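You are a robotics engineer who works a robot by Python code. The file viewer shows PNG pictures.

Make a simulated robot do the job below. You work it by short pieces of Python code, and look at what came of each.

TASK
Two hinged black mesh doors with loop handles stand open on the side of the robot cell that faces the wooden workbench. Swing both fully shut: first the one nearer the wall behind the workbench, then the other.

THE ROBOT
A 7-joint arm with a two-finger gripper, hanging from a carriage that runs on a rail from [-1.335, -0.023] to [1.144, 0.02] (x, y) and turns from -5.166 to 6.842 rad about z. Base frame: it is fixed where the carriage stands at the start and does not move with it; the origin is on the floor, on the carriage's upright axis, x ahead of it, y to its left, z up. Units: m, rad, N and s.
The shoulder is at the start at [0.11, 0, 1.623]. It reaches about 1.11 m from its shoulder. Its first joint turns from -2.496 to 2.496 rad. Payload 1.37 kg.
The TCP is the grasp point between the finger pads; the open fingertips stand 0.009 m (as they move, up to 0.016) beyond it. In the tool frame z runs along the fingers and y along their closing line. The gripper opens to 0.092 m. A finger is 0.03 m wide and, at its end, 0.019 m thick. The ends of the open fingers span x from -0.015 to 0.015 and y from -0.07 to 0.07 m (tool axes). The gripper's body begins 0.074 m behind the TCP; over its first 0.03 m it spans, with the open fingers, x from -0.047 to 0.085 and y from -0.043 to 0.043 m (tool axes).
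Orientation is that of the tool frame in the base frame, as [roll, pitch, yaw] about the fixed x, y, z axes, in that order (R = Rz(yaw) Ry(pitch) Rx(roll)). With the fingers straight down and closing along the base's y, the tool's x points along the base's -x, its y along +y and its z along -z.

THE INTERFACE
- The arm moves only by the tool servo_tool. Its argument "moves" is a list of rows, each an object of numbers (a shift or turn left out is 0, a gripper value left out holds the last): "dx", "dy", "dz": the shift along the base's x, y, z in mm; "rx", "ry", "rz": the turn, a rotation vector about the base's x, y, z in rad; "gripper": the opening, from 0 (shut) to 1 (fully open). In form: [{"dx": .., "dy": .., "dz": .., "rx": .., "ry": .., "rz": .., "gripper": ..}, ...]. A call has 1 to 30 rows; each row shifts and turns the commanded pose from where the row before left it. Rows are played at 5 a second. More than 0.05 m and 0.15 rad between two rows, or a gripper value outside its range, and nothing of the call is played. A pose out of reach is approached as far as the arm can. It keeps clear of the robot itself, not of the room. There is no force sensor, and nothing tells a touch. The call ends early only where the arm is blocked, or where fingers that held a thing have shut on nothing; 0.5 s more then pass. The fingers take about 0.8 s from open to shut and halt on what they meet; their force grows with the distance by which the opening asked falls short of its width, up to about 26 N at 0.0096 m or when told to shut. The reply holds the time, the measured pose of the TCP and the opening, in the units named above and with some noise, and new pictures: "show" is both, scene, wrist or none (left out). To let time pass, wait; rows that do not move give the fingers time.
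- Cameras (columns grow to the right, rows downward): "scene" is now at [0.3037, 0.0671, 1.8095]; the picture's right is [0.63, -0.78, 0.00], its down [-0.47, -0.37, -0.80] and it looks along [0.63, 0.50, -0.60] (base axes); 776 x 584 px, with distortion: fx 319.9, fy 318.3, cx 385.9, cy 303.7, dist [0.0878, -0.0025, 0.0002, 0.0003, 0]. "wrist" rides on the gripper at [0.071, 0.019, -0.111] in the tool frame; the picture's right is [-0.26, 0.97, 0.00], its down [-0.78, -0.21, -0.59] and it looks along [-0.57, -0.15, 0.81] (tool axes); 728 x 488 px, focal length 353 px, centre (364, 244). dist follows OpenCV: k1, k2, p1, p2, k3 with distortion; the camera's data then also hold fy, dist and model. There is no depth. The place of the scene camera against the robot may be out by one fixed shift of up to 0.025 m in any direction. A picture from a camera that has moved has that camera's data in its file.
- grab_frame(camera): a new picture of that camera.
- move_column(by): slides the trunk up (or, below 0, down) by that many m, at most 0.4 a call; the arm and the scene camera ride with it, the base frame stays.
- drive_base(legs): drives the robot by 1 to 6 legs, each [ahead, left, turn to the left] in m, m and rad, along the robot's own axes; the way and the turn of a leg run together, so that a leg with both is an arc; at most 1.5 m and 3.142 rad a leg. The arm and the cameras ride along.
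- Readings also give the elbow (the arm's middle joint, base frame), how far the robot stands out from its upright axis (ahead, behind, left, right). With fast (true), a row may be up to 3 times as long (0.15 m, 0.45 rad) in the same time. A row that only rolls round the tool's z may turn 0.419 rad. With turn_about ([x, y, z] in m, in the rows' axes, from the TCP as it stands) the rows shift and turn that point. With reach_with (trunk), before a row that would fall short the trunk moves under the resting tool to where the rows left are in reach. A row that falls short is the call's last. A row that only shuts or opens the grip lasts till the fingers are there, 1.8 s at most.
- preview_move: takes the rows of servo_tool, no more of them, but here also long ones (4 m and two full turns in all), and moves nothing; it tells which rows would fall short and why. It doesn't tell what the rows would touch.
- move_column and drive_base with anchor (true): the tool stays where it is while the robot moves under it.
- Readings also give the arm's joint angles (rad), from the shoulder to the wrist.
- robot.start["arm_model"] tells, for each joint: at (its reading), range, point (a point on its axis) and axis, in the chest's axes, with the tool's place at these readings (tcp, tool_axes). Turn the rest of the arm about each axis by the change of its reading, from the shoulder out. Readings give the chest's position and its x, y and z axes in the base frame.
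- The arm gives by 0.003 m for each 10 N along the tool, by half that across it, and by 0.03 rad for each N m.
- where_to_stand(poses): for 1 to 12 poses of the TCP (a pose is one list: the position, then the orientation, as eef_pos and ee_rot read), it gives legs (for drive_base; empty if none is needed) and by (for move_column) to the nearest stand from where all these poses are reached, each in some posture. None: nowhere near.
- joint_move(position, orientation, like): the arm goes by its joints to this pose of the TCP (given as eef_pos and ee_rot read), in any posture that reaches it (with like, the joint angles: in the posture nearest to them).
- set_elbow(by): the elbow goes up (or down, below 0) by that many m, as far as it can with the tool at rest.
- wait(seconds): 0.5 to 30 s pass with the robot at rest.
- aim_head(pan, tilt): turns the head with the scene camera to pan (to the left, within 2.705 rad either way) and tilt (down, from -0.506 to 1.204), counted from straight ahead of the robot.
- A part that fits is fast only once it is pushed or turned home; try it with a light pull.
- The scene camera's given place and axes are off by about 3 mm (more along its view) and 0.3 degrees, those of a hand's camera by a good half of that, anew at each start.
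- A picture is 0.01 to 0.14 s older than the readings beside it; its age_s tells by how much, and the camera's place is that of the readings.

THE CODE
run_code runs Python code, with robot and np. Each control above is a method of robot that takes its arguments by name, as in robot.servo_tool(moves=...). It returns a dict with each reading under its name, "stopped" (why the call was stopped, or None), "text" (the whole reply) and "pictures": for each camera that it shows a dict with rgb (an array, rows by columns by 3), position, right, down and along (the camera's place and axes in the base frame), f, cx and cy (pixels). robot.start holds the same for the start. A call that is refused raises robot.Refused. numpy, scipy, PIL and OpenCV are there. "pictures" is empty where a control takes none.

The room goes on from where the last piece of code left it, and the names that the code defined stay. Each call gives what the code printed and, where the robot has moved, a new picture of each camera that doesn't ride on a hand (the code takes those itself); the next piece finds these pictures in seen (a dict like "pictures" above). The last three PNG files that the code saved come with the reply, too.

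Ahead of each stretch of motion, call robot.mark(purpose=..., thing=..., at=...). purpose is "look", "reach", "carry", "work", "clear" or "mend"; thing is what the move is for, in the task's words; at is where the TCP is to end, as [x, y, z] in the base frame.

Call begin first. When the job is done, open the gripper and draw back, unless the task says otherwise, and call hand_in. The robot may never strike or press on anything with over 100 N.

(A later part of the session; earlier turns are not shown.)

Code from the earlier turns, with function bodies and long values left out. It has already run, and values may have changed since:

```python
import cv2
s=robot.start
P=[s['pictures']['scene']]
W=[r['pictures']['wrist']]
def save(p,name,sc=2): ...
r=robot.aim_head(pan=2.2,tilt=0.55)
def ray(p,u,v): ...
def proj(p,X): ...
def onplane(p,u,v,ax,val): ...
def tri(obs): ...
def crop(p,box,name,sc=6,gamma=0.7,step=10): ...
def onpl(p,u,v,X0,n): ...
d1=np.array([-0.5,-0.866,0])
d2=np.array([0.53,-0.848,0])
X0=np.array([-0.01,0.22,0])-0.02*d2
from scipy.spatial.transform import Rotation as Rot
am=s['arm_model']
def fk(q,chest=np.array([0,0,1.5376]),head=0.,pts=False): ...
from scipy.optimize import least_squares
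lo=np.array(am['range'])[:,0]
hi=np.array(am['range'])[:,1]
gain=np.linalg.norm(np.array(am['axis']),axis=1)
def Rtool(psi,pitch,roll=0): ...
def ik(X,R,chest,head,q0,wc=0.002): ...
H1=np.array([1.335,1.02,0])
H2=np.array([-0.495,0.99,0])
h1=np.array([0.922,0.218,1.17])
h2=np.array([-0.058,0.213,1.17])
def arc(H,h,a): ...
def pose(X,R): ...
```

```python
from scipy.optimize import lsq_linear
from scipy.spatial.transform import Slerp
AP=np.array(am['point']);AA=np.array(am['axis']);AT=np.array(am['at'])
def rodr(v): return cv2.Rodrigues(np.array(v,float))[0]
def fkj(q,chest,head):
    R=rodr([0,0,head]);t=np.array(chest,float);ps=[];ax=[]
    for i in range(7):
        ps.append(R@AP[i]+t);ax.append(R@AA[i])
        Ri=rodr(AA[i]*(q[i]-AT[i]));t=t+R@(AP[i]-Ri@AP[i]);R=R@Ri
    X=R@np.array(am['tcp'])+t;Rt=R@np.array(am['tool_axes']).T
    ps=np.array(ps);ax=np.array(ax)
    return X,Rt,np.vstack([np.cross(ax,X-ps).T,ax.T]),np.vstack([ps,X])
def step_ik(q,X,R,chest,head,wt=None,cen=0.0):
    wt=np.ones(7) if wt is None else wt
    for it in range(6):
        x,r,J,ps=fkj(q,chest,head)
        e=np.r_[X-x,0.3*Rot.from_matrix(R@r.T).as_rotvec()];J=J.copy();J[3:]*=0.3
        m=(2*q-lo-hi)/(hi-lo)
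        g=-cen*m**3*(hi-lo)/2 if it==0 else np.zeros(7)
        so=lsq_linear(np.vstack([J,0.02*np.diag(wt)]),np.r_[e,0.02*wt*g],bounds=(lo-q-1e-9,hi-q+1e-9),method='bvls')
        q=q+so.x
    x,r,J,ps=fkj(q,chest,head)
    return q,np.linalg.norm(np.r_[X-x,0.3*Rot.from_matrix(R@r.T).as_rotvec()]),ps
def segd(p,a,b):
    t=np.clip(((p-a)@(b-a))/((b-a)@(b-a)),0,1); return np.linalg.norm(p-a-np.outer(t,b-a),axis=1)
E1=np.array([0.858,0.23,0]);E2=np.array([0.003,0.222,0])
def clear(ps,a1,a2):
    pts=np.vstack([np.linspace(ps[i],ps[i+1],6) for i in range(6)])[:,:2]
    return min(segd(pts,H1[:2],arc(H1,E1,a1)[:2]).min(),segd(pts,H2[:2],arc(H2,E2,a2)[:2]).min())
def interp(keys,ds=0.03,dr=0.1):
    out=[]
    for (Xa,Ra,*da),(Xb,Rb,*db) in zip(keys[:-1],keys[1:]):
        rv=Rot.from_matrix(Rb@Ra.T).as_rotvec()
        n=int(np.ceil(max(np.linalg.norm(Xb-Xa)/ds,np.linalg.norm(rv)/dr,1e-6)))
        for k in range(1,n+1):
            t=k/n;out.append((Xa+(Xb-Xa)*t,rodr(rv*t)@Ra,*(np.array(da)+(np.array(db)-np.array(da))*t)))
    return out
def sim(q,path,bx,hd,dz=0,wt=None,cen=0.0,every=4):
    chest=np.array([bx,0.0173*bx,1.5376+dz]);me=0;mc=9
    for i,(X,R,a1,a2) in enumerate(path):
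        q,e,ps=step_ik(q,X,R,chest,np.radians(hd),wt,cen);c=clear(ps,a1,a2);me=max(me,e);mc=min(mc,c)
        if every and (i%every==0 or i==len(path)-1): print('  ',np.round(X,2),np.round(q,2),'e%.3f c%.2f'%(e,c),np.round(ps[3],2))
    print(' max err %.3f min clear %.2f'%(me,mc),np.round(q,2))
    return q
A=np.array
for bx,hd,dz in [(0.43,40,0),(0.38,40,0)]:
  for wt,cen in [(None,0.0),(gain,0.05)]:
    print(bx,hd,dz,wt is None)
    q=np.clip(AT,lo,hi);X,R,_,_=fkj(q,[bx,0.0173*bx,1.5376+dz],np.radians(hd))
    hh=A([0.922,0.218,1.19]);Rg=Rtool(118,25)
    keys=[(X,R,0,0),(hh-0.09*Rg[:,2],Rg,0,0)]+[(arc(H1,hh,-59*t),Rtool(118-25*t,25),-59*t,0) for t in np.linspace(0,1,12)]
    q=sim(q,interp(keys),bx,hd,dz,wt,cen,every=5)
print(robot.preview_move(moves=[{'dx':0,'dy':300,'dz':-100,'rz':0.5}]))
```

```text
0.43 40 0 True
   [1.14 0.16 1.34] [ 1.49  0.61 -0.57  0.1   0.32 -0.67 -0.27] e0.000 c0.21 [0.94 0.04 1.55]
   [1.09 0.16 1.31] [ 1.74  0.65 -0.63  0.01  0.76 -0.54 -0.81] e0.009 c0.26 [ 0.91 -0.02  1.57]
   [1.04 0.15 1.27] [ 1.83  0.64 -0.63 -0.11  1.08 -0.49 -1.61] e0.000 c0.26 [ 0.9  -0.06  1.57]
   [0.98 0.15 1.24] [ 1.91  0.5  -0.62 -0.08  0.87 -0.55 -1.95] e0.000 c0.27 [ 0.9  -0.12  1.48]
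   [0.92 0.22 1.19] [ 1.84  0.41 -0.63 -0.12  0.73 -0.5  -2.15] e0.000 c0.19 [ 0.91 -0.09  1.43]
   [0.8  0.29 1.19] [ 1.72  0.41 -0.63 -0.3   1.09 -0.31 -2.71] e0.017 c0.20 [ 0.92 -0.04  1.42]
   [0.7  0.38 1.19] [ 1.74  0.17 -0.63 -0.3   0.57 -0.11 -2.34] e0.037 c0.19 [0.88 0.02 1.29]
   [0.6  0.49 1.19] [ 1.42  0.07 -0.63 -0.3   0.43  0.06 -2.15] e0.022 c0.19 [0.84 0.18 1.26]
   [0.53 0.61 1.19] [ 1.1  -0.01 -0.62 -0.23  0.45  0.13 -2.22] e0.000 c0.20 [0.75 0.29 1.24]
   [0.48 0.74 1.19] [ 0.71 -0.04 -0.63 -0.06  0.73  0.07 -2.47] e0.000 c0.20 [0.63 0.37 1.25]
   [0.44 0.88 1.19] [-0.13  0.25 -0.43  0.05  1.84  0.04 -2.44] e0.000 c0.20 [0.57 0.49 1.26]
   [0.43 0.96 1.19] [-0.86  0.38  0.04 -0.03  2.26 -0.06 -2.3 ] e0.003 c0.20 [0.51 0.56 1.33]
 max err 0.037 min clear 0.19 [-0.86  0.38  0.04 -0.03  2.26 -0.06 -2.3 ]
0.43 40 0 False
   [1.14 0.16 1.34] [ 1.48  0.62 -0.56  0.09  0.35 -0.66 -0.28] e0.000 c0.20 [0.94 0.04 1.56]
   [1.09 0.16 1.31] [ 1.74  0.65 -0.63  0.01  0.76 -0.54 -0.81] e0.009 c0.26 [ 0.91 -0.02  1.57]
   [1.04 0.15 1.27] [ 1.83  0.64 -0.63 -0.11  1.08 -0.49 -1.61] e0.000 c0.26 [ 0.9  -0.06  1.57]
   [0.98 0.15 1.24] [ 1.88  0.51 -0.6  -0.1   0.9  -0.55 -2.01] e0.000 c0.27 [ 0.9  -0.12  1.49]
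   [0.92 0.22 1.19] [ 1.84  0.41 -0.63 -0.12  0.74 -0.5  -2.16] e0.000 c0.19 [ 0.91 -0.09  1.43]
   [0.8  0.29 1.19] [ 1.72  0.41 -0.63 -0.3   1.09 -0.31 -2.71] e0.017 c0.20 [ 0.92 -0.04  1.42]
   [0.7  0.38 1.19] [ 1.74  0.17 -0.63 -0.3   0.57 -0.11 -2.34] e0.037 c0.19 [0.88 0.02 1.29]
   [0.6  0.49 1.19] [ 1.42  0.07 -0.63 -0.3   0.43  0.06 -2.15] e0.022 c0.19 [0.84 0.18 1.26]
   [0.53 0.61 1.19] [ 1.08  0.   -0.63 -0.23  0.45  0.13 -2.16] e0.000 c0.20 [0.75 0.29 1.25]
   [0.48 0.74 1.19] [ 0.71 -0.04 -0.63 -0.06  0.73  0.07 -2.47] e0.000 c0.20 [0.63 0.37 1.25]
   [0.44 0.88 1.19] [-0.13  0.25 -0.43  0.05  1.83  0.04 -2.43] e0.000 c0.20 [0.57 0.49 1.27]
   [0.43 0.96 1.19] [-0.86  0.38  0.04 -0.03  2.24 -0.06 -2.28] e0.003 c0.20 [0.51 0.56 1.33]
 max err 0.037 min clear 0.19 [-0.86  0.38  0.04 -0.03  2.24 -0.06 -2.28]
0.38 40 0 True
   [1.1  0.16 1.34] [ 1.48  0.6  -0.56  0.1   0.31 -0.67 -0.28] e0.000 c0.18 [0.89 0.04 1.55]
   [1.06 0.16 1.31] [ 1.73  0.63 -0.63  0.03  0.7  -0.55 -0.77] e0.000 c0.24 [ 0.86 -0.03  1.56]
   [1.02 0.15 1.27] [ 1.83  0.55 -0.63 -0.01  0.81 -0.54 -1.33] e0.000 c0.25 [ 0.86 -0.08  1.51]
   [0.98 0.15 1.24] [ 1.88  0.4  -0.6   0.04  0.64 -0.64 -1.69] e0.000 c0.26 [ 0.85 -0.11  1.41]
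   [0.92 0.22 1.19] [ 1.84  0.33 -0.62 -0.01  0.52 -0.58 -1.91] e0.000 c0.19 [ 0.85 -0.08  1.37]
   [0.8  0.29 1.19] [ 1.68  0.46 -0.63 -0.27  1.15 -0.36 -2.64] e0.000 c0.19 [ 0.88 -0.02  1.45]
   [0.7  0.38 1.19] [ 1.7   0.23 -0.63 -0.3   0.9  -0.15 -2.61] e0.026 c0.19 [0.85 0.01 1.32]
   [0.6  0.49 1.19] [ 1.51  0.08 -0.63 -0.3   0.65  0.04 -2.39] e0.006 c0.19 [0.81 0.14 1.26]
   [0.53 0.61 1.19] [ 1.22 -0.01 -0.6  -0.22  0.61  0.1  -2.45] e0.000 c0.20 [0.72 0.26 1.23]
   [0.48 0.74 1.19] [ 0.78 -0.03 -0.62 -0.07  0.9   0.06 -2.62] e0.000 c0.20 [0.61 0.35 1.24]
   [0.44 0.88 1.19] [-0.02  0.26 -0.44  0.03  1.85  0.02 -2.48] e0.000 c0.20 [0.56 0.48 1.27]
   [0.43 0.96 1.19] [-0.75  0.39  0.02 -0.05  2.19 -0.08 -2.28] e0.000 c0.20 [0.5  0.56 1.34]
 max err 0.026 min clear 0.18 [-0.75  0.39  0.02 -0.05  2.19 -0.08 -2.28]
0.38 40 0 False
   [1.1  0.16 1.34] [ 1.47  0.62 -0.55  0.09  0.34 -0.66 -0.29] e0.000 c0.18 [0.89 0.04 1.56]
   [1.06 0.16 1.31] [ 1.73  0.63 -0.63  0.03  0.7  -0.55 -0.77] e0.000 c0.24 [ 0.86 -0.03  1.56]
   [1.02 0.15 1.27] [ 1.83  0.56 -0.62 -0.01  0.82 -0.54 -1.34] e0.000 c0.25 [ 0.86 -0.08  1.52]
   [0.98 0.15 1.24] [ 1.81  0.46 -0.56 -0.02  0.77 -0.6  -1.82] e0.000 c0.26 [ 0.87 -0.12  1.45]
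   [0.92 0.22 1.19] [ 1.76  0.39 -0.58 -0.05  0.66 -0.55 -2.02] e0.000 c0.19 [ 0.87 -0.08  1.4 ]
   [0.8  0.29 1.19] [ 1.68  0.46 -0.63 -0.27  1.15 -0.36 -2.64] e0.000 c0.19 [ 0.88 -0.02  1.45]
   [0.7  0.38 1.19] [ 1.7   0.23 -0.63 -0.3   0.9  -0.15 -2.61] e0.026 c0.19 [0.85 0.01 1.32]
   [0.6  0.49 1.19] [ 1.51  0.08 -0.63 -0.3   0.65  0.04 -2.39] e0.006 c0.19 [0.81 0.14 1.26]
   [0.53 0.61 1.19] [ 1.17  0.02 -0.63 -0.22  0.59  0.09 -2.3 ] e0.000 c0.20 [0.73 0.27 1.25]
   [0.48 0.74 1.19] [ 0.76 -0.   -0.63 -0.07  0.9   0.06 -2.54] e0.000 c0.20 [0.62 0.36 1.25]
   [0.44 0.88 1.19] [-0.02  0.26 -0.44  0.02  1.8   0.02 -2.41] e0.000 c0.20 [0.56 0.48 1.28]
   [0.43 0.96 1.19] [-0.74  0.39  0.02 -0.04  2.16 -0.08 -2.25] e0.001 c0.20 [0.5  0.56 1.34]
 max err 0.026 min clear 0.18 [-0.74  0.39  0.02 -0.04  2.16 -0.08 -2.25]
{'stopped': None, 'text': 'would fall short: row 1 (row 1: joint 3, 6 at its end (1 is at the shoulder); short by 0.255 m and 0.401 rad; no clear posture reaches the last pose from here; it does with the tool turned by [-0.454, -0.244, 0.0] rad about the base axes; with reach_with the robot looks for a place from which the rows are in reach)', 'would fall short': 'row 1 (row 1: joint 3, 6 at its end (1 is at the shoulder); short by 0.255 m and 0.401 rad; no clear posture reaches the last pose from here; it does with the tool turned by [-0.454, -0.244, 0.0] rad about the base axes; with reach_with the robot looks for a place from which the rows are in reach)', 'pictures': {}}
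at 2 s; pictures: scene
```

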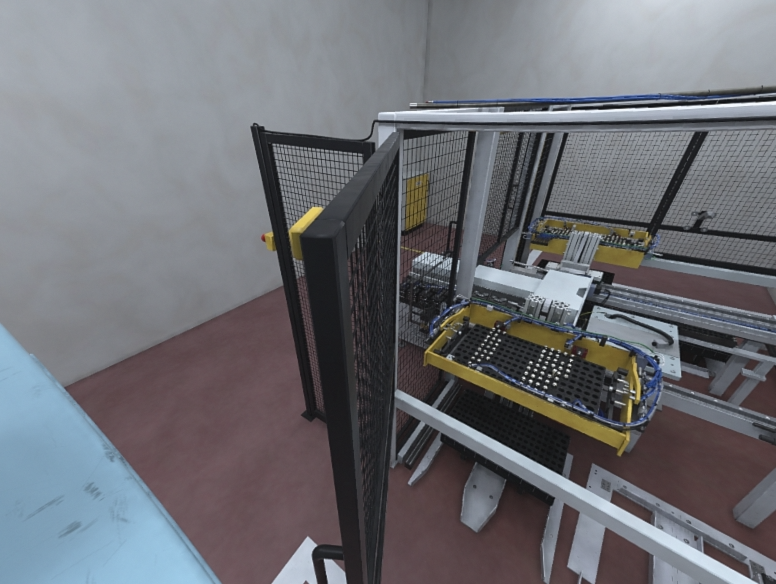

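```python
def margin(q): return np.min(np.minimum(q-lo,hi-q)*gain)
def bestq(X,R,chest,hd,q0,n=25):
    q=np.clip(q0,lo,hi)
    q,e=ik(X,R,chest,np.radians(hd),q)
    for k in range(n): q,e,ps=step_ik(q,X,R,chest,np.radians(hd),gain,0.2)
    return q,e,ps
def swing(door,bx,hd,dz,z,psi0,p0,p1,every=0,psi1=91):
    H,h,sg=(H1,h1,-1) if door==1 else (H2,h2,1)
    hh=A([h[0],h[1],z]);Rg=Rtool(psi0,p0);chest=A([bx,0.0173*bx,1.5376+dz])
    X=hh-0.09*Rg[:,2]
    q0=A([np.radians(hd)-0.3,0.1,0.3,0.4,1.8,-0.55,-1.2]) if door==1 else A([np.radians(hd-180)+0.3,0.1,-0.3,0.4,-1.8,-0.55,1.2])
    q,e,ps=bestq(X,Rg,chest,hd,q0)
    print(door,bx,hd,dz,z,psi0,p0,p1,'pre',np.round(q,2),'%.3f'%e,np.round(ps[3],2))
    keys=[(X,Rg,0,0)]+[(arc(H,hh,sg*59*t),Rtool(psi0+(psi1-psi0)*t,p0+(p1-p0)*t*t),*((-59*t,0) if door==1 else (-59,59*t))) for t in np.linspace(0,1,12)]
    if door==2: keys[0]=(X,Rg,-59,0)
    sim(q,interp(keys),bx,hd,dz,None,0.0,every)
    return q
for bx,hd,dz in [(0.43,35,0),(0.43,35,-0.05),(0.48,35,0),(0.43,90,0)]:
    for z,psi0,p0,p1 in [(1.16,118,5,15),(1.19,118,10,20)]:
        swing(1,bx,hd,dz,z,psi0,p0,p1,every=8)
```

```text
1 0.43 35 0 1.16 118 5 15 pre [ 1.23  0.34 -0.02  0.52  1.7  -0.68 -0.87] 0.401 [ 0.92 -0.16  1.28]
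   [0.95 0.16 1.17] [ 1.07  0.27 -0.01  0.47  1.91 -0.68 -0.96] e0.267 c0.23 [ 0.91 -0.08  1.21]
   [0.8  0.29 1.16] [ 0.32  0.03  0.47  0.39  2.42 -0.58 -1.52] e0.000 c0.20 [ 0.73 -0.06  1.18]
   [0.64 0.45 1.16] [-0.27 -0.04  0.54  0.51  2.31 -0.21 -1.24] e0.000 c0.21 [0.75 0.03 1.2 ]
   [0.52 0.64 1.16] [-1.29 -0.03  0.63  0.34  2.63 -0.02 -1.36] e0.000 c0.21 [0.69 0.26 1.25]
   [0.45 0.85 1.16] [-1.53  0.22  0.47  0.08  2.35 -0.13 -1.72] e0.000 c0.21 [0.51 0.43 1.25]
   [0.43 0.96 1.16] [-0.66  0.42 -0.19  0.02  0.56  0.01 -0.75] e0.062 c0.24 [0.53 0.56 1.37]
 max err 0.393 min clear 0.20 [-0.66  0.42 -0.19  0.02  0.56  0.01 -0.75]
1 0.43 35 0 1.19 118 10 20 pre [ 1.19  0.21  0.16  0.36  2.44 -0.68 -0.98] 0.258 [ 0.79 -0.17  1.17]
   [0.95 0.17 1.2 ] [ 0.94  0.18  0.24  0.37  2.32 -0.68 -1.18] e0.150 c0.25 [ 0.8  -0.12  1.17]
   [0.78 0.31 1.19] [ 0.26  0.02  0.57  0.43  2.53 -0.5  -1.42] e0.000 c0.20 [ 0.74 -0.07  1.22]
   [0.62 0.47 1.19] [-0.57 -0.1   0.63  0.45  2.86 -0.15 -1.75] e0.017 c0.21 [0.75 0.06 1.25]
   [0.51 0.66 1.19] [-1.38 -0.03  0.63  0.31  2.86 -0.03 -1.58] e0.028 c0.21 [0.67 0.27 1.25]
   [0.44 0.88 1.19] [-1.62  0.32  0.5  -0.05  2.33 -0.19 -1.99] e0.000 c0.21 [0.46 0.46 1.33]
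   [0.43 0.96 1.19] [-1.18  0.38  0.22 -0.01  2.05 -0.09 -1.93] e0.030 c0.22 [0.5  0.53 1.34]
 max err 0.229 min clear 0.19 [-1.18  0.38  0.22 -0.01  2.05 -0.09 -1.93]
1 0.43 35 -0.05 1.16 118 5 15 pre [ 0.81  0.17  0.29  0.38  2.24 -0.68 -1.14] 0.089 [ 0.8  -0.1   1.12]
   [0.95 0.16 1.17] [ 1.2   0.35  0.03  0.52  1.8  -0.68 -0.83] e0.373 c0.28 [ 0.92 -0.17  1.25]
   [0.8  0.29 1.16] [ 0.31  0.04  0.53  0.41  2.57 -0.55 -1.43] e0.000 c0.20 [ 0.74 -0.07  1.16]
   [0.64 0.45 1.16] [-0.3  -0.03  0.63  0.52  2.51 -0.18 -1.26] e0.008 c0.21 [0.77 0.03 1.2 ]
   [0.52 0.64 1.16] [-1.25 -0.03  0.63  0.36  2.86 -0.01 -1.6 ] e0.015 c0.21 [0.7  0.25 1.2 ]
   [0.45 0.85 1.16] [-1.73  0.24  0.58  0.01  2.38 -0.18 -1.72] e0.000 c0.21 [0.47 0.42 1.26]
   [0.43 0.96 1.16] [-1.01  0.37  0.1   0.04  1.73 -0.06 -1.68] e0.017 c0.22 [0.52 0.54 1.27]
 max err 0.373 min clear 0.20 [-1.01  0.37  0.1   0.04  1.73 -0.06 -1.68]
1 0.43 35 -0.05 1.19 118 10 20 pre [ 1.5   0.25 -0.31  0.52  1.75 -0.68 -0.52] 0.303 [ 0.9  -0.09  1.18]
   [0.95 0.17 1.2 ] [ 1.15  0.36  0.01  0.53  1.9  -0.68 -0.61] e0.301 c0.24 [ 0.94 -0.15  1.26]
   [0.78 0.31 1.19] [ 0.37  0.08  0.55  0.49  2.54 -0.49 -1.13] e0.000 c0.20 [ 0.77 -0.08  1.18]
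   [0.62 0.47 1.19] [-0.22  0.06  0.63  0.54  2.72 -0.24 -1.21] e0.141 c0.23 [0.8  0.05 1.21]
   [0.51 0.66 1.19] [-1.32 -0.01  0.63  0.33  2.86 -0.01 -1.6 ] e0.055 c0.21 [0.68 0.28 1.2 ]
   [0.44 0.88 1.19] [-1.66  0.36  0.56 -0.04  2.01 -0.19 -1.75] e0.000 c0.21 [0.46 0.46 1.33]
   [0.43 0.96 1.19] [-1.01  0.41  0.09 -0.02  1.92 -0.06 -1.92] e0.000 c0.20 [0.51 0.56 1.31]
 max err 0.515 min clear 0.19 [-1.01  0.41  0.09 -0.02  1.92 -0.06 -1.92]
1 0.48 35 0 1.16 118 5 15 pre [ 1.09  0.24  0.16  0.49  1.98 -0.68 -1.1 ] 0.260 [ 0.89 -0.15  1.2 ]
   [0.95 0.16 1.17] [ 0.9   0.14  0.33  0.35  2.38 -0.68 -1.35] e0.155 c0.21 [ 0.8  -0.13  1.17]
   [0.8  0.29 1.16] [ 0.29 -0.02  0.52  0.41  2.51 -0.53 -1.59] e0.000 c0.20 [ 0.75 -0.08  1.19]
   [0.64 0.45 1.16] [-0.45 -0.08  0.57  0.51  2.39 -0.13 -1.33] e0.000 c0.21 [0.79 0.04 1.22]
   [0.52 0.64 1.16] [-1.43 -0.04  0.63  0.34  2.68  0.03 -1.38] e0.000 c0.21 [0.71 0.28 1.25]
   [0.45 0.85 1.16] [-1.57  0.22  0.44  0.09  2.37 -0.1  -1.77] e0.000 c0.21 [0.53 0.43 1.25]
   [0.43 0.96 1.16] [-1.09  0.39  0.08  0.06  0.97 -0.04 -0.95] e0.051 c0.23 [0.52 0.55 1.34]
 max err 0.215 min clear 0.18 [-1.09  0.39  0.08  0.06  0.97 -0.04 -0.95]
1 0.48 35 0 1.19 118 10 20 pre [ 0.57  0.16  0.61  0.32  2.49 -0.68 -1.55] 0.138 [ 0.82 -0.14  1.28]
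   [0.95 0.17 1.2 ] [ 0.99  0.21  0.19  0.48  2.11 -0.68 -0.96] e0.146 c0.22 [ 0.88 -0.12  1.17]
   [0.78 0.31 1.19] [ 0.3  -0.    0.58  0.48  2.54 -0.45 -1.39] e0.000 c0.20 [ 0.77 -0.09  1.23]
   [0.62 0.47 1.19] [-0.7  -0.11  0.63  0.48  2.86 -0.07 -1.74] e0.011 c0.21 [0.8  0.08 1.25]
   [0.51 0.66 1.19] [-1.51 -0.03  0.63  0.31  2.86  0.02 -1.56] e0.028 c0.21 [0.7  0.29 1.25]
   [0.44 0.88 1.19] [-1.68  0.32  0.47 -0.06  2.47 -0.17 -2.12] e0.000 c0.21 [0.47 0.46 1.33]
   [0.43 0.96 1.19] [-1.12  0.39  0.13  0.01  1.83 -0.04 -1.73] e0.039 c0.22 [0.53 0.55 1.34]
 max err 0.146 min clear 0.18 [-1.12  0.39  0.13  0.01  1.83 -0.04 -1.73]
1 0.43 90 0 1.16 118 5 15 pre [ 1.71  0.28  0.52  0.25  2.51 -0.68 -1.51] 0.349 [ 0.72 -0.13  1.31]
   [0.95 0.16 1.17] [ 1.96  0.31  0.3   0.2   2.31 -0.68 -1.44] e0.392 c0.28 [ 0.76 -0.14  1.28]
   [0.8  0.29 1.16] [ 1.32  0.09  0.45  0.29  2.33 -0.68 -1.59] e0.001 c0.20 [0.69 0.   1.19]
   [0.64 0.45 1.16] [ 1.02 -0.01  0.48  0.47  2.34 -0.37 -1.34] e0.000 c0.21 [0.64 0.03 1.18]
   [0.52 0.64 1.16] [ 0.03 -0.03  0.63  0.39  2.49 -0.08 -1.26] e0.000 c0.21 [0.66 0.23 1.25]
   [0.45 0.85 1.16] [-0.58  0.13  0.58  0.1   2.48 -0.17 -1.55] e0.000 c0.21 [0.48 0.42 1.26]
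   [0.43 0.96 1.16] [-0.16  0.3   0.26  0.05  2.17 -0.14 -1.97] e0.000 c0.21 [0.46 0.54 1.26]
 max err 0.392 min clear 0.20 [-0.16  0.3   0.26  0.05  2.17 -0.14 -1.97]
1 0.43 90 0 1.19 118 10 20 pre [ 1.86  0.31  0.4   0.26  2.46 -0.68 -1.31] 0.338 [ 0.75 -0.14  1.3 ]
   [0.95 0.17 1.2 ] [ 2.01  0.3   0.26  0.26  2.35 -0.68 -1.24] e0.341 c0.28 [ 0.76 -0.15  1.27]
   [0.78 0.31 1.19] [ 1.29  0.08  0.52  0.35  2.43 -0.62 -1.46] e0.000 c0.20 [ 0.68 -0.02  1.21]
   [0.62 0.47 1.19] [ 0.86  0.01  0.63  0.5   2.41 -0.27 -1.12] e0.000 c0.20 [0.69 0.05 1.25]
   [0.51 0.66 1.19] [-0.11 -0.04  0.63  0.35  2.86 -0.08 -1.62] e0.028 c0.21 [0.64 0.25 1.25]
   [0.44 0.88 1.19] [-0.63  0.22  0.63  0.1   1.79 -0.2  -1.02] e0.001 c0.21 [0.45 0.46 1.32]
   [0.43 0.96 1.19] [-0.3   0.36  0.37  0.04  1.48 -0.16 -1.27] e0.000 c0.20 [0.45 0.55 1.34]
 max err 0.341 min clear 0.17 [-0.3   0.36  0.37  0.04  1.48 -0.16 -1.27]
at 2 s; pictures: none, as the robot has not moved
```

```python
import time
state=r
def cur(st=None):
    st=st or state
    return A(st['eef_pos']),Rot.from_euler('xyz',st['ee_rot']).as_matrix()
def rows_of(X,R,poses):
    rows=[]
    for p in poses:
        Xb,Rb=p[0],p[1]
        d=(Xb-X)*1000;rv=Rot.from_matrix(Rb@R.T).as_rotvec()
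        rows.append(dict(dx=float(d[0]),dy=float(d[1]),dz=float(d[2]),rx=float(rv[0]),ry=float(rv[1]),rz=float(rv[2])))
        X,R=Xb,Rb
    return rows
def tocur(poses,bx,hd,dz):
    x0,y0,h0=state['robot x, y, heading']
    Rz=rodr([0,0,h0-np.radians(hd)])
    return [(Rz@(p[0]-A([bx,0.0173*bx,dz]))+A([x0,y0,0]),Rz@p[1]) for p in poses]
def prev(poses):
    return robot.preview_move(moves=rows_of(*cur(),poses))['text']
def swingposes(door,z,psi0,p0,p1,psi1=91,n=9,back=0.07):
    H,h,sg=(H1,h1,-1) if door==1 else (H2,h2,1)
    hh=A([h[0],h[1],z]);Rg=Rtool(psi0,p0)
    out=[(hh-back*Rg[:,2],Rg)]
    for t in np.linspace(0,1,n):
        R=Rtool(psi0+(psi1-psi0)*t,p0+(p1-p0)*t*t)
        out.append((arc(H,hh,sg*60.5*t)+0.008*R[:,2],R))
    return out
t0=time.time()
for bx,hd,dz,z,psi0,pit in [(0.43,40,0,1.19,110,20),(0.43,40,-0.08,1.19,110,20),(0.36,40,-0.08,1.19,110,20),(0.36,40,-0.08,1.19,105,10),(0.3,40,-0.1,1.19,105,20)]:
    print(bx,hd,dz,z,psi0,pit,prev(tocur(swingposes(1,z,psi0,pit,pit),bx,hd,dz)),time.time()-t0)
```

```text
0.43 40 0 1.19 110 20 would fall short: row 1, 2, 3, 4, 5, 6, 7, 8, 9, 10 (row 1: joint 3, 6 at its end (1 is at the shoulder); short by 0.219 m and 1.484 rad; another posture of the arm reaches the last pose; with reach_with the robot looks for a place from which the rows are in reach) 0.5284669399261475
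0.43 40 -0.08 1.19 110 20 would fall short: row 1, 2, 3, 4, 5, 6, 7, 8, 9, 10 (row 1: joint 3, 6 at its end (1 is at the shoulder); short by 0.188 m and 1.466 rad; another posture of the arm reaches the last pose; with reach_with the robot looks for a place from which the rows are in reach) 0.9857709407806396
0.36 40 -0.08 1.19 110 20 would fall short: row 1, 2, 3, 4, 5, 6, 7, 8, 9, 10 (row 1: joint 3, 6 at its end (1 is at the shoulder); short by 0.121 m and 1.379 rad; another posture of the arm reaches the last pose; with reach_with the robot looks for a place from which the rows are in reach) 1.550412893295288
0.36 40 -0.08 1.19 105 10 would fall short: row 1, 2, 3, 4, 5, 6, 7, 8, 9, 10 (row 1: joint 3, 6 at its end (1 is at the shoulder); short by 0.134 m and 1.484 rad; another posture of the arm reaches the last pose; with reach_with the robot looks for a place from which the rows are in reach) 2.1276776790618896
0.3 40 -0.1 1.19 105 20 would fall short: row 1, 2, 3, 4, 5, 6, 7, 8, 9, 10 (row 1: joint 3, 6 at its end (1 is at the shoulder); short by 0.066 m and 1.187 rad; another posture of the arm reaches the last pose; with reach_with the robot looks for a place from which the rows are in reach) 2.5789849758148193
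at 2 s; pictures: scene
```

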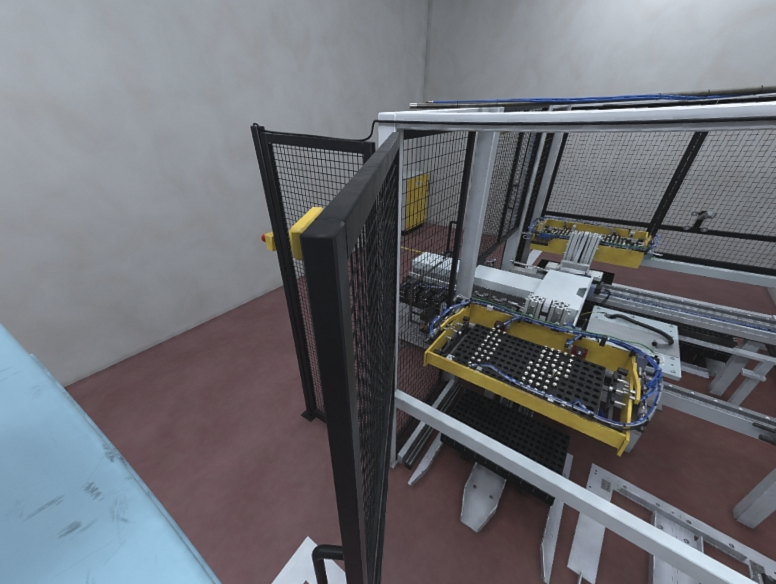

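```python
def perr(q,X,R,chest,head):
    x,r,J,ps=fkj(q,chest,head);J=J.copy();J[3:]*=0.3
    return np.r_[X-x,0.3*cv2.Rodrigues(R@r.T)[0][:,0]],J,ps
def step_ik(q,X,R,chest,head,wt=None,cen=0.0,its=12):
    wt=gain if wt is None else wt
    for it in range(its):
        e,J,ps=perr(q,X,R,chest,head)
        if it>0 and np.linalg.norm(e)<1e-4: break
        m=(2*q-lo-hi)/(hi-lo)
        g=-cen*m**5/gain if it==0 else np.zeros(7)
        lam=0.01+0.3*np.linalg.norm(e)
        so=lsq_linear(np.vstack([J,lam*np.diag(wt)]),np.r_[e,lam*wt*g],bounds=(lo-q-1e-9,hi-q+1e-9),method='bvls')
        d=so.x;mx=np.abs(d*gain).max()
        q=q+d*min(1,0.25/max(mx,1e-9))
    e,J,ps=perr(q,X,R,chest,head)
    return q,np.linalg.norm(e),ps
def bestq(X,R,chest,hd,q0,n=30):
    q=np.clip(q0,lo,hi)
    q,e,ps=step_ik(q,X,R,chest,np.radians(hd),its=60)
    for k in range(n): q,e,ps=step_ik(q,X,R,chest,np.radians(hd),gain,0.3)
    return q,e,ps
def swing(door,bx,hd,dz,z,psi0,p0,p1,every=0,psi1=91,q0=None):
    sp=swingposes(door,z,psi0,p0,p1,psi1);chest=A([bx,0.0173*bx,1.5376+dz])
    if q0 is None: q0=A([np.radians(hd)-0.3,0.1,0.3,0.4,1.8,-0.55,-1.2]) if door==1 else A([np.radians(hd-180)+0.3,0.1,-0.3,0.4,-1.8,-0.55,1.2])
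    q,e,ps=bestq(*sp[0],chest,hd,q0)
    print(door,bx,hd,dz,z,psi0,p0,p1,'pre',np.round(q,2),'%.3f'%e,np.round(ps[3],2))
    ts=np.r_[0,np.linspace(0,1,len(sp)-1)]
    keys=[(*p,*((-59*t,0) if door==1 else (-59,59*t))) for p,t in zip(sp,ts)]
    sim(q,interp(keys),bx,hd,dz,None,0.3,every)
    return q,sp
for bx,hd,dz,z,psi0,p0,p1 in [(0.43,35,-0.08,1.18,110,15,15),(0.36,35,-0.08,1.18,110,15,15),(0.43,40,-0.1,1.15,110,15,15),(0.43,90,0,1.17,110,20,20),(0.43,90,0,1.17,110,30,30),(0.43,35,-0.08,1.18,110,25,25)]:
    q,sp=swing(1,bx,hd,dz,z,psi0,p0,p1,every=10)
    chest=A([bx,0.0173*bx,1.5376+dz])
    via=[fkj(AT+(q-AT)*t,chest,np.radians(hd))[:2] for t in np.linspace(0,1,7)[1:-1]]
    print([np.round(v[0],2) for v in via])
    print(prev(tocur(via+sp,bx,hd,dz)))
```

```text
1 0.43 35 -0.08 1.18 110 15 15 pre [ 0.71  0.21  0.41  0.39  2.36 -0.68 -1.05] 0.030 [ 0.82 -0.12  1.15]
   [0.94 0.18 1.19] [ 0.52  0.18  0.54  0.34  2.46 -0.68 -1.23] e0.016 c0.20 [ 0.81 -0.11  1.18]
   [0.73 0.36 1.18] [ 0.28  0.18  0.63  0.65  2.35 -0.28 -0.38] e0.007 c0.19 [ 0.82 -0.06  1.22]
   [0.54 0.6  1.18] [-1.14 -0.03  0.63  0.65  0.07 -0.35  1.22] e0.052 c0.17 [0.72 0.23 1.17]
   [0.45 0.87 1.18] [-1.36  0.26  0.34  0.4   0.31 -0.37  0.28] e0.000 c0.18 [0.5  0.46 1.17]
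   [0.43 0.99 1.18] [-1.    0.43 -0.05  0.13 -0.24 -0.16  0.24] e0.014 c0.19 [0.44 0.56 1.3 ]
 max err 0.089 min clear 0.16 [-1.    0.43 -0.05  0.13 -0.24 -0.16  0.24]
[array([1.2 , 0.16, 1.29]), array([1.21, 0.17, 1.3 ]), array([1.2 , 0.15, 1.29]), array([1.15, 0.14, 1.26]), array([1.06, 0.15, 1.23])]
would fall short: row 6, 9, 10, 11, 12, 13, 14, 15 (row 6: joint 6 at its end (1 is at the shoulder); short by 0.069 m and 0.192 rad; another posture of the arm reaches the last pose; with reach_with the robot looks for a place from which the rows are in reach)
1 0.36 35 -0.08 1.18 110 15 15 pre [ 0.72  0.24  0.34  0.36  2.19 -0.68 -1.08] 0.057 [ 0.79 -0.1   1.15]
   [0.94 0.18 1.19] [ 0.68  0.24  0.34  0.36  2.18 -0.68 -1.08] e0.045 c0.21 [ 0.79 -0.09  1.15]
   [0.73 0.36 1.18] [ 0.37  0.17  0.48  0.58  2.26 -0.41 -0.51] e0.000 c0.18 [ 0.76 -0.05  1.15]
   [0.54 0.6  1.18] [-0.72  0.13  0.63  0.65  0.95 -0.32  0.75] e0.040 c0.17 [0.72 0.23 1.2 ]
   [0.45 0.87 1.18] [-1.21  0.26  0.34  0.4   0.46 -0.36  0.17] e0.000 c0.18 [0.49 0.46 1.17]
   [0.43 0.99 1.18] [-0.83  0.43 -0.07  0.12 -0.01 -0.15 -0.03] e0.008 c0.18 [0.44 0.57 1.3 ]
 max err 0.053 min clear 0.17 [-0.83  0.43 -0.07  0.12 -0.01 -0.15 -0.03]
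[array([1.12, 0.16, 1.28]), array([1.14, 0.17, 1.3 ]), array([1.14, 0.17, 1.29]), array([1.1 , 0.16, 1.27]), array([1.03, 0.16, 1.24])]
would fall short: row 7, 8, 9, 10, 11, 12, 13, 14, 15 (row 7: joint 3, 6 at its end (1 is at the shoulder); short by 0.067 m and 0.0 rad; another posture of the arm reaches the last pose; with reach_with the robot looks for a place from which the rows are in reach)
1 0.43 40 -0.1 1.15 110 15 15 pre [ 0.79  0.21  0.43  0.38  2.35 -0.68 -1.11] 0.037 [ 0.81 -0.12  1.13]
   [0.94 0.18 1.16] [ 0.74  0.2   0.43  0.38  2.34 -0.68 -1.12] e0.024 c0.21 [ 0.81 -0.1   1.13]
   [0.73 0.36 1.15] [ 0.39  0.17  0.63  0.65  2.34 -0.28 -0.41] e0.000 c0.18 [ 0.81 -0.06  1.19]
   [0.54 0.6  1.15] [-1.05 -0.05  0.63  0.65 -0.   -0.35  1.26] e0.048 c0.17 [0.71 0.22 1.15]
   [0.45 0.87 1.15] [-1.27  0.25  0.36  0.4   0.32 -0.36  0.3 ] e0.000 c0.18 [0.51 0.46 1.14]
   [0.43 0.99 1.15] [-0.9   0.42 -0.05  0.13 -0.24 -0.16  0.21] e0.007 c0.18 [0.44 0.57 1.27]
 max err 0.087 min clear 0.17 [-0.9   0.42 -0.05  0.13 -0.24 -0.16  0.21]
[array([1.18, 0.21, 1.26]), array([1.2 , 0.21, 1.28]), array([1.19, 0.19, 1.26]), array([1.14, 0.16, 1.23]), array([1.06, 0.16, 1.2 ])]
would fall short: row 6, 10, 11, 12, 13, 14, 15 (row 6: joint 6 at its end (1 is at the shoulder); short by 0.075 m and 0.209 rad; another posture of the arm reaches the last pose; with reach_with the robot looks for a place from which the rows are in reach)
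1 0.43 90 0 1.17 110 20 20 pre [ 1.62  0.21  0.43  0.33  2.05 -0.68 -1.42] 0.084 [ 0.73 -0.07  1.23]
   [0.94 0.18 1.19] [ 1.6   0.2   0.41  0.33  2.03 -0.68 -1.41] e0.072 c0.19 [ 0.74 -0.05  1.23]
   [0.73 0.36 1.17] [ 1.34  0.08  0.51  0.49  2.25 -0.48 -1.06] e0.000 c0.18 [ 0.67 -0.03  1.21]
   [0.54 0.59 1.17] [ 0.17 -0.03  0.63  0.65  0.44 -0.27  0.92] e0.020 c0.17 [0.67 0.2  1.25]
   [0.45 0.87 1.17] [-0.26  0.19  0.38  0.41  0.51 -0.34  0.26] e0.000 c0.18 [0.5  0.46 1.21]
   [0.43 0.99 1.17] [-0.02  0.33  0.09  0.22  0.27 -0.23 -0.17] e0.000 c0.17 [0.43 0.57 1.28]
 max err 0.072 min clear 0.16 [-0.02  0.33  0.09  0.22  0.27 -0.23 -0.17]
[array([0.85, 0.65, 1.35]), array([0.94, 0.6 , 1.34]), array([1.01, 0.5 , 1.31]), array([1.04, 0.38, 1.27]), array([1.  , 0.27, 1.23])]
would fall short: row 6, 7, 8, 11 (row 6: joint 6 at its end (1 is at the shoulder); short by 0.102 m and 0.192 rad; another posture of the arm reaches the last pose; with reach_with the robot looks for a place from which the rows are in reach)
1 0.43 90 0 1.17 110 30 30 pre [ 1.54  0.21  0.5   0.34  2.04 -0.68 -1.39] 0.074 [ 0.73 -0.06  1.26]
   [0.94 0.18 1.19] [ 1.51  0.21  0.48  0.34  2.02 -0.68 -1.39] e0.062 c0.18 [ 0.74 -0.05  1.25]
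   [0.73 0.36 1.17] [ 1.32  0.11  0.55  0.53  2.18 -0.47 -0.81] e0.000 c0.17 [ 0.7  -0.03  1.24]
   [0.54 0.59 1.17] [ 0.33  0.1   0.63  0.65  1.15 -0.36  0.58] e0.028 c0.16 [0.71 0.23 1.27]
   [0.45 0.87 1.17] [-0.23  0.22  0.37  0.42  0.57 -0.42  0.19] e0.000 c0.17 [0.5  0.47 1.22]
   [0.43 0.99 1.17] [-0.01  0.36  0.07  0.21  0.19 -0.3  -0.13] e0.000 c0.16 [0.43 0.59 1.31]
 max err 0.062 min clear 0.15 [-0.01  0.36  0.07  0.21  0.19 -0.3  -0.13]
[array([0.85, 0.66, 1.35]), array([0.95, 0.6 , 1.35]), array([1.02, 0.5 , 1.31]), array([1.04, 0.38, 1.27]), array([1.  , 0.26, 1.23])]
would fall short: row 6, 7, 10, 11, 12, 13, 14 (row 6: joint 6 at its end (1 is at the shoulder); short by 0.09 m and 0.192 rad; another posture of the arm reaches the last pose; with reach_with the robot looks for a place from which the rows are in reach)
1 0.43 35 -0.08 1.18 110 25 25 pre [ 0.63  0.23  0.5   0.4   2.38 -0.68 -1.01] 0.028 [ 0.83 -0.13  1.19]
   [0.94 0.18 1.2 ] [ 0.48  0.2   0.59  0.36  2.43 -0.68 -1.16] e0.012 c0.20 [ 0.81 -0.11  1.21]
   [0.73 0.36 1.18] [ 0.25  0.23  0.63  0.65  2.37 -0.34 -0.23] e0.023 c0.19 [ 0.85 -0.04  1.24]
   [0.54 0.59 1.18] [-0.86  0.21  0.63  0.65  1.23 -0.44  0.79] e0.060 c0.14 [0.77 0.3  1.23]
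   [0.45 0.87 1.18] [-1.35  0.29  0.35  0.39  0.39 -0.44  0.21] e0.000 c0.17 [0.5  0.48 1.19]
   [0.43 0.99 1.18] [-0.97  0.45 -0.06  0.12 -0.16 -0.23  0.17] e0.018 c0.18 [0.45 0.57 1.33]
 max err 0.087 min clear 0.14 [-0.97  0.45 -0.06  0.12 -0.16 -0.23  0.17]
[array([1.2 , 0.15, 1.29]), array([1.22, 0.16, 1.31]), array([1.21, 0.14, 1.3 ]), array([1.15, 0.13, 1.28]), array([1.06, 0.15, 1.24])]
would fall short: row 6, 9, 10, 11, 12, 13, 14, 15 (row 6: joint 6 at its end (1 is at the shoulder); short by 0.065 m and 0.192 rad; another posture of the arm reaches the last pose; with reach_with the robot looks for a place from which the rows are in reach)
at 2 s; pictures: scene
```

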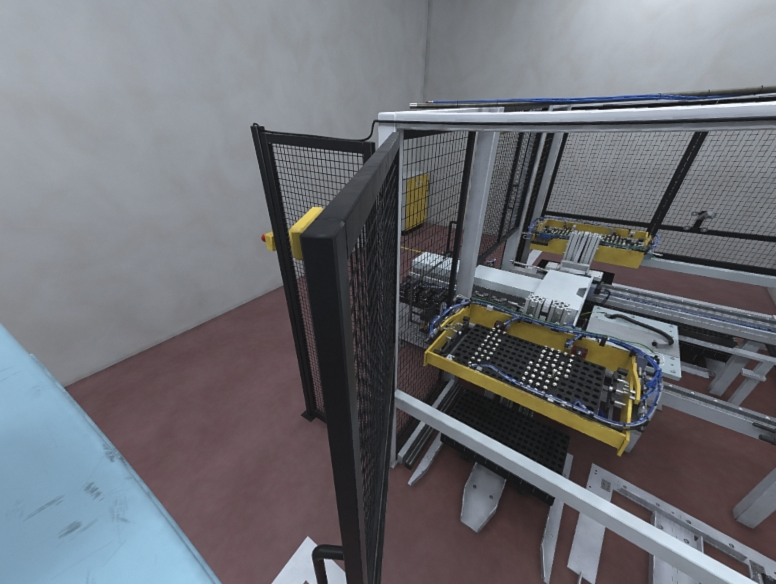

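```python
def brod(a,th):
    a=a/np.linalg.norm(a);K=A([[0,-a[2],a[1]],[a[2],0,-a[0]],[-a[1],a[0],0]])
    return np.eye(3)+np.sin(th)[...,None,None]*K+(1-np.cos(th))[...,None,None]*(K@K)
def bfk(Q,chest,head):
    R=brod(A([0,0,1.]),head*np.ones(Q.shape[:-1]));t=chest*np.ones(Q.shape[:-1]+(3,));ps=[]
    for i in range(7):
        ps.append(R@AP[i]+t)
        Ri=brod(AA[i],gain[i]*(Q[...,i]-AT[i]));t=t+(R@(AP[i]-Ri@AP[i])[...,None])[...,0];R=R@Ri
    X=R@A(am['tcp'])+t
    return X,R@A(am['tool_axes']).T,np.stack(ps+[X],-2)
def bsegd(p,a,b):
    ab=b-a;t=np.clip(((p-a)*ab).sum(-1)/(ab*ab).sum(-1),0,1);return np.linalg.norm(p-a-t[...,None]*ab,axis=-1)
N=9
def optswing(door,roll,q0,bxr,hdr,qprev=None,amin=52,nfev=60,dzr=(-0.3,0.1),pr=(-5,45)):
    H,h,E,sg=(H1,h1,E1,-1) if door==1 else (H2,h2,E2,1)
    ang=np.r_[0,np.linspace(0,60.5,N-1)]*sg
    hp=A([arc(H,h,a) for a in ang]);ep=A([arc(H,E,a) for a in ang])
    nin=np.radians(91-sg*59+ang);nin=np.stack([np.cos(nin),np.sin(nin)],1)
    dep=np.r_[-0.065,np.ones(N-1)*0.008]
    def res(V):
        Q=V[:,:7*N].reshape(-1,N,7);bx,hd,dz,zh,p=V[:,7*N:].T
        chest=np.stack([bx,0.0173*bx,1.5376+dz],1)[:,None]
        X,R,ps=bfk(Q,chest,hd[:,None]);z=R[...,2];B=len(V)
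        tg=np.broadcast_to(hp,X.shape).copy();tg[...,2]=zh[:,None]
        e1=(X-dep[:,None]*z-tg)*300
        up=R[...,2,:]-np.stack([-np.cos(p)*roll,0*p,-np.sin(p)],1)[:,None]
        ca=(z[...,:2]*nin).sum(-1)/np.linalg.norm(z[...,:2],axis=-1)
        e3=np.maximum(0,np.sin(np.radians(amin))-ca)*100
        mg=np.minimum(Q-lo,hi-Q)*gain
        e4=np.maximum(0,0.45-mg)*5
        e5=np.diff(Q,axis=1)*gain*1.0
        pts=np.concatenate([ps[...,:7,:2],(ps[...,1:7,:2]+ps[...,:6,:2])/2],-2)
        e6=np.maximum(0,0.11-bsegd(pts,H[:2],ep[:,None,:2]))*50
        out=[e1,up*60,e3,e4,e5,e6,dz[:,None]*3]
        if qprev is not None: out.append((Q[:,0]-qprev)*gain*0.25)
        return np.concatenate([o.reshape(B,-1) for o in out],1)
    L=np.r_[np.tile(lo,N),bxr[0],np.radians(hdr[0]),dzr[0],1.125,np.radians(pr[0])]-1e-6
    U=np.r_[np.tile(hi,N),bxr[1],np.radians(hdr[1]),dzr[1],1.205,np.radians(pr[1])]+1e-6
    v=np.clip(np.r_[np.tile(q0,N) if np.ndim(q0)==1 else q0.ravel(),np.mean(bxr),np.radians(np.mean(hdr)),0,1.17,0.3],L+5e-7,U-5e-7)
    def jac(v):
        r=res(np.vstack([v,v+1e-6*np.eye(len(v))]));return ((r[1:]-r[0])/1e-6).T
    so=least_squares(lambda v:res(v[None])[0],v,jac,bounds=(L,U),max_nfev=nfev)
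    return so.cost,so.x[:7*N].reshape(N,7),so.x[7*N:]*A([1,57.3,1,1,57.3])
rng=np.random.default_rng(0)
np.set_printoptions(precision=2,suppress=True,linewidth=150)
t0=time.time();out=[]
for roll in (1,-1):
  for a in (-2,-0.7,0.7,2):
    for b in (-.4,.4):
      for c in (-1.5,1.5):
        if time.time()-t0>50: break
        out.append((*optswing(1,roll,A([0.3,0.2,0,0.3,a,b,c]),(0.25,0.46),(25,45),AT),roll))
out.sort(key=lambda o:o[0]);print(time.time()-t0,[round(o[0],1) for o in out])
last=-9
for o in out[:12]:
    if o[0]-last>0.1: print(o[0],o[2],o[3]);print(o[1])
    last=o[0]
```

```text
5.590654373168945 [np.float64(2.6), np.float64(2.6), np.float64(2.7), np.float64(2.7), np.float64(2.7), np.float64(2.8), np.float64(2.9), np.float64(2.9), np.float64(2.9), np.float64(3.0), np.float64(5.7), np.float64(5.7), np.float64(8.9), np.float64(10.4), np.float64(21.6), np.float64(27.0), np.float64(27.0), np.float64(29.9), np.float64(85.0), np.float64(104.7), np.float64(145.7), np.float64(177.6), np.float64(202.2), np.float64(230.6), np.float64(552.2), np.float64(2245.6), np.float64(2747.8), np.float64(3603.7), np.float64(11498.0), np.float64(12296.5), np.float64(14248.3), np.float64(37708.0)]
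2.5780880321918764 [ 0.39 45.   -0.18  1.2  -3.78] -1
[[ 0.6   0.26  0.3   0.4  -0.78  0.55 -0.74]
 [ 0.47  0.25  0.32  0.43 -0.76  0.51 -0.71]
 [ 0.27  0.22  0.32  0.51 -0.53  0.5  -0.58]
 [-0.03  0.21  0.3   0.54 -0.53  0.48 -0.52]
 [-0.31  0.2   0.27  0.54 -0.93  0.43 -0.48]
 [-0.56  0.23  0.21  0.48 -1.34  0.42 -0.55]
 [-0.71  0.27  0.14  0.37 -1.62  0.38 -0.79]
 [-0.77  0.33  0.05  0.24 -1.76  0.29 -1.12]
 [-0.74  0.42 -0.11  0.09 -1.56  0.01 -1.65]]
5.657103199224594 [ 0.46 34.85 -0.19  1.2  -5.  ] -1
[[ 0.91  0.24  0.17  0.4   2.48 -0.66  2.46]
 [ 0.8   0.24  0.2   0.45  2.47 -0.59  2.54]
 [ 0.57  0.23  0.21  0.51  2.57 -0.54  2.67]
 [ 0.17  0.23  0.21  0.51  2.56 -0.54  2.66]
 [-0.23  0.24  0.25  0.48  2.43 -0.51  2.58]
 [-0.52  0.25  0.29  0.47  2.15 -0.44  2.58]
 [-0.7   0.28  0.21  0.42  1.75 -0.42  2.56]
 [-0.82  0.32  0.12  0.35  1.31 -0.35  2.48]
 [-0.95  0.43  0.01  0.16  0.62 -0.12  2.57]]
at 2 s; pictures: none, as the robot has not moved
```

```python
Q1=out[0][1]
NT=8
def optall(V0,bxr,hdr,dzr=(-0.3,0.1),pr=(0,20),nfev=150,amin=54):
    a1=np.r_[0,np.linspace(0,-60.5,N-1),-59];a2=np.r_[0,np.linspace(0,60.5,N-1)]
    hp=A([arc(H1,h1,a) for a in a1]+[arc(H2,h2,a) for a in a2])
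    nin=np.radians(np.r_[150+a1,32+a2]);nin=np.stack([np.cos(nin),np.sin(nin)],1)
    dep=np.r_[-0.065,np.ones(N-1)*0.008,-0.06,-0.065,np.ones(N-1)*0.008]
    M=2*N+1+NT;ci=np.r_[0:N+1,N+1+NT:M]
    e1p=A([arc(H1,E1,a) for a in np.r_[a1,[-59]*(NT+N)]]);e2p=A([arc(H2,E2,a) for a in np.r_[[0]*(N+1+NT),a2]])
    tr=np.zeros(M);tr[N+1:N+1+NT]=1
    def res(V):
        Q=V[:,:7*M].reshape(-1,M,7);bx,hd,dz,zh,p=V[:,7*M:].T
        chest=np.stack([bx,0.0173*bx,1.5376+dz],1)[:,None]
        X,R,ps=bfk(Q,chest,hd[:,None]);Xa=X;X=X[:,ci];R=R[:,ci];z=R[...,2];B=len(V)
        tg=np.broadcast_to(hp,X.shape).copy();tg[...,2]=zh[:,None]
        e1=(X-dep[:,None]*z-tg)*300
        up=R[...,2,:]-np.stack([np.cos(p),0*p,-np.sin(p)],1)[:,None]
        ca=(z[...,:2]*nin).sum(-1)/np.linalg.norm(z[...,:2],axis=-1)
        e3=np.maximum(0,np.sin(np.radians(amin))-ca)*100
        mg=np.minimum(Q-lo,hi-Q)*gain
        e4=np.maximum(0,0.45-mg)*5
        e5=np.diff(Q,axis=1)*gain*1.0
        pts=np.concatenate([ps[...,:7,:2],(ps[...,1:7,:2]+ps[...,:6,:2])/2],-2)
        e6=np.maximum(0,0.12-bsegd(pts,H1[:2],e1p[:,None,:2]))*50
        e7=np.maximum(0,0.12+0.05*tr[:,None]-bsegd(pts,H2[:2],e2p[:,None,:2]))*50
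        e8=np.maximum(0,0.10*tr-bsegd(Xa[...,:2],H2[:2],E2[:2]))*50
        e9=np.maximum(0,ps[...,3:,2]-(chest[...,2:]-0.1))*20*tr[:,None]
        o=[e1,up*60,e3,e4,e5,e6,e7,e8,e9,dz[:,None]*3]
        return np.concatenate([k.reshape(B,-1) for k in o],1)
    L=np.r_[np.tile(lo,M),bxr[0],np.radians(hdr[0]),dzr[0],1.125,np.radians(pr[0])]-1e-6
    U=np.r_[np.tile(hi,M),bxr[1],np.radians(hdr[1]),dzr[1],1.19,np.radians(pr[1])]+1e-6
    v=np.clip(np.r_[V0.ravel(),np.mean(bxr),np.radians(np.mean(hdr)),-0.18,1.17,0.],L+5e-7,U-5e-7)
    def jac(v):
        r=res(np.vstack([v,v+1e-6*np.eye(len(v))]));return ((r[1:]-r[0])/1e-6).T
    so=least_squares(lambda v:res(v[None])[0],v,jac,bounds=(L,U),max_nfev=nfev)
    return so.cost,so.x[:7*M].reshape(M,7),so.x[7*M:]*A([1,57.3,1,1,57.3])
sols={}
for hd in (55,):
    Qa=Q1+A([np.radians(hd-45),0,0,0,0,0,0]);Qb=Q1*A([-1,1,-1,1,-1,1,-1])+A([np.radians(hd-135),0,0,0,0,0,0])
    mid1=A([-0.7,0.0,0,0.5,0,0.2,0]);mid2=A([-2,0.0,0,0.55,0.3,0.3,0.3])
    V0=np.vstack([Qa,Qa[-2],np.linspace(Qa[-2],mid1,4)[1:],np.linspace(mid1,mid2,4)[1:],np.linspace(mid2,Qb[0],4)[1:3],Qb])
    t0=time.time()
    c,Q,par=optall(V0,(0.35,0.46),(hd,hd));sols[hd]=(Q,par)
    X,R,ps=bfk(Q,A([par[0],0.0173*par[0],1.5376+par[2]]),np.radians(hd))
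    print(c,par,time.time()-t0)
    for i in range(len(Q)): print(i,Q[i],X[i],'z',R[i][:,2],'el',ps[i,3],'wr',ps[i,5])
    X,R,ps=bfk(np.linspace(AT,Q[0],9),A([0,0,1.5376]),0.)
    for i in range(9): print(X[i],R[i][:,2],ps[i,3],ps[i,5])
```

```text
5.161731363248242 [ 0.38 55.   -0.25  1.19 -0.  ] 3.7009835243225098
0 [ 0.88  0.34  0.2   0.38 -0.89  0.59 -0.55] [0.95 0.16 1.19] z [-0.41  0.91  0.  ] el [0.89 0.06 1.05] wr [ 1.03 -0.04  1.19]
1 [ 0.71  0.31  0.28  0.42 -0.87  0.53 -0.53] [0.92 0.23 1.19] z [-0.42  0.91  0.  ] el [0.87 0.1  1.02] wr [1.01 0.03 1.19]
2 [ 0.5   0.28  0.31  0.51 -0.55  0.5  -0.42] [0.8  0.29 1.19] z [-0.81  0.59 -0.  ] el [0.85 0.16 1.  ] wr [0.97 0.17 1.19]
3 [ 0.19  0.27  0.33  0.54 -0.46  0.47 -0.42] [0.69 0.38 1.19] z [-0.97  0.25 -0.  ] el [0.8  0.26 1.  ] wr [0.9  0.33 1.19]
4 [-0.12  0.25  0.36  0.54 -0.81  0.41 -0.41] [0.61 0.48 1.19] z [-0.94  0.34 -0.  ] el [0.74 0.34 0.99] wr [0.81 0.41 1.19]
5 [-0.42  0.26  0.34  0.48 -1.21  0.4  -0.44] [0.53 0.6  1.19] z [-0.88  0.48  0.  ] el [0.65 0.43 0.99] wr [0.72 0.5  1.19]
6 [-0.62  0.3   0.27  0.37 -1.54  0.39 -0.65] [0.48 0.72 1.19] z [-0.8  0.6  0. ] el [0.55 0.5  1.01] wr [0.65 0.59 1.19]
7 [-0.69  0.36  0.16  0.25 -1.82  0.31 -0.93] [0.44 0.86 1.19] z [-0.64  0.77  0.  ] el [0.46 0.56 1.06] wr [0.58 0.69 1.19]
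8 [-0.62  0.44 -0.02  0.09 -1.9   0.09 -1.24] [0.43 0.99 1.19] z [-0.29  0.96 -0.  ] el [0.4  0.59 1.14] wr [0.49 0.79 1.19]
9 [-0.61  0.4   0.09  0.17 -1.8   0.27 -1.15] [0.47 0.91 1.19] z [-0.57  0.82  0.  ] el [0.46 0.58 1.1 ] wr [0.59 0.74 1.19]
10 [-0.75  0.37  0.06  0.19 -1.52  0.3  -0.94] [0.31 0.88 1.15] z [-0.81  0.56  0.17] el [0.38 0.56 1.06] wr [0.48 0.76 1.12]
11 [-0.89  0.34  0.03  0.21 -1.23  0.34 -0.74] [0.17 0.8  1.13] z [-0.89  0.25  0.39] el [0.3  0.53 1.03] wr [0.36 0.75 1.05]
12 [-1.02  0.31 -0.    0.23 -0.95  0.37 -0.53] [0.07 0.71 1.12] z [-0.78 -0.02  0.62] el [0.24 0.49 1.  ] wr [0.24 0.71 0.99]
13 [-1.15  0.29 -0.03  0.25 -0.67  0.4  -0.33] [0.   0.61 1.12] z [-0.53 -0.18  0.83] el [0.18 0.44 0.98] wr [0.12 0.65 0.94]
14 [-1.29  0.27 -0.07  0.27 -0.39  0.43 -0.12] [-0.03  0.51  1.12] z [-0.19 -0.2   0.96] el [0.13 0.37 0.96] wr [0.01 0.56 0.92]
15 [-1.88  0.26 -0.26  0.28 -0.07  0.47  0.08] [-0.15  0.1   1.15] z [0.22 0.3  0.93] el [0.03 0.05 0.98] wr [-0.19  0.03  0.95]
16 [-1.87  0.28 -0.28  0.31  0.25  0.5   0.28] [-0.12  0.13  1.18] z [0.4  0.58 0.71] el [0.02 0.05 1.  ] wr [-0.2   0.    1.02]
17 [-1.87  0.31 -0.3   0.33  0.57  0.53  0.48] [-0.09  0.15  1.19] z [0.46 0.8  0.38] el [0.   0.04 1.02] wr [-0.19 -0.03  1.11]
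18 [-1.88  0.33 -0.32  0.36  0.89  0.57  0.68] [-0.08  0.15  1.19] z [0.37 0.93 0.  ] el [-0.01  0.04  1.05] wr [-0.16 -0.04  1.19]
19 [-1.78  0.31 -0.32  0.4   0.9   0.52  0.6 ] [-0.05  0.22  1.19] z [0.44 0.9  0.  ] el [0.   0.08 1.03] wr [-0.15  0.03  1.19]
20 [-1.62  0.28 -0.29  0.5   0.71  0.49  0.41] [0.06 0.29 1.19] z [ 0.78  0.62 -0.  ] el [0.02 0.15 1.  ] wr [-0.11  0.16  1.19]
21 [-1.35  0.28 -0.26  0.54  0.73  0.47  0.32] [0.16 0.38 1.19] z [ 0.94  0.34 -0.  ] el [0.05 0.27 0.99] wr [-0.04  0.31  1.19]
22 [-1.06  0.26 -0.27  0.53  1.03  0.44  0.29] [0.25 0.49 1.19] z [ 0.93  0.37 -0.  ] el [0.12 0.37 0.98] wr [0.05 0.41 1.19]
23 [-0.79  0.27 -0.28  0.48  1.39  0.41  0.37] [0.31 0.6  1.19] z [0.86 0.51 0.  ] el [0.21 0.45 0.98] wr [0.13 0.49 1.19]
24 [-0.6   0.3  -0.24  0.38  1.65  0.38  0.59] [0.36 0.73 1.19] z [0.77 0.63 0.  ] el [0.29 0.51 1.01] wr [0.2  0.59 1.19]
25 [-0.49  0.34 -0.18  0.26  1.88  0.29  0.85] [0.39 0.86 1.19] z [0.6 0.8 0. ] el [0.37 0.56 1.04] wr [0.26 0.69 1.19]
26 [-0.44  0.43 -0.08  0.09  1.97  0.06  1.12] [0.4  1.   1.19] z [ 0.18  0.98 -0.  ] el [0.45 0.59 1.13] wr [0.36 0.79 1.19]
[ 0.65 -0.34  1.35] [ 0.  0. -1.] [ 0.44 -0.29  1.56] [ 0.65 -0.34  1.56]
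[ 0.75 -0.46  1.39] [ 0.51 -0.24 -0.82] [ 0.44 -0.32  1.55] [ 0.64 -0.41  1.57]
[ 0.78 -0.59  1.48] [ 0.75 -0.54 -0.38] [ 0.44 -0.35  1.52] [ 0.62 -0.47  1.56]
[ 0.73 -0.68  1.57] [ 0.69 -0.71  0.15] [ 0.43 -0.38  1.48] [ 0.59 -0.53  1.54]
[ 0.65 -0.7   1.65] [ 0.48 -0.61  0.62] [ 0.42 -0.39  1.44] [ 0.54 -0.57  1.51]
[ 0.56 -0.65  1.68] [ 0.33 -0.25  0.91] [ 0.41 -0.4   1.4 ] [ 0.49 -0.59  1.48]
[ 0.51 -0.55  1.65] [0.34 0.25 0.91] [ 0.39 -0.4   1.36] [ 0.44 -0.6   1.46]
[ 0.48 -0.44  1.57] [0.47 0.67 0.57] [ 0.37 -0.4   1.33] [ 0.38 -0.59  1.45]
[ 0.45 -0.38  1.44] [0.52 0.86 0.  ] [ 0.34 -0.39  1.3 ] [ 0.34 -0.56  1.44]
at 2 s; pictures: none, as the robot has not moved
```

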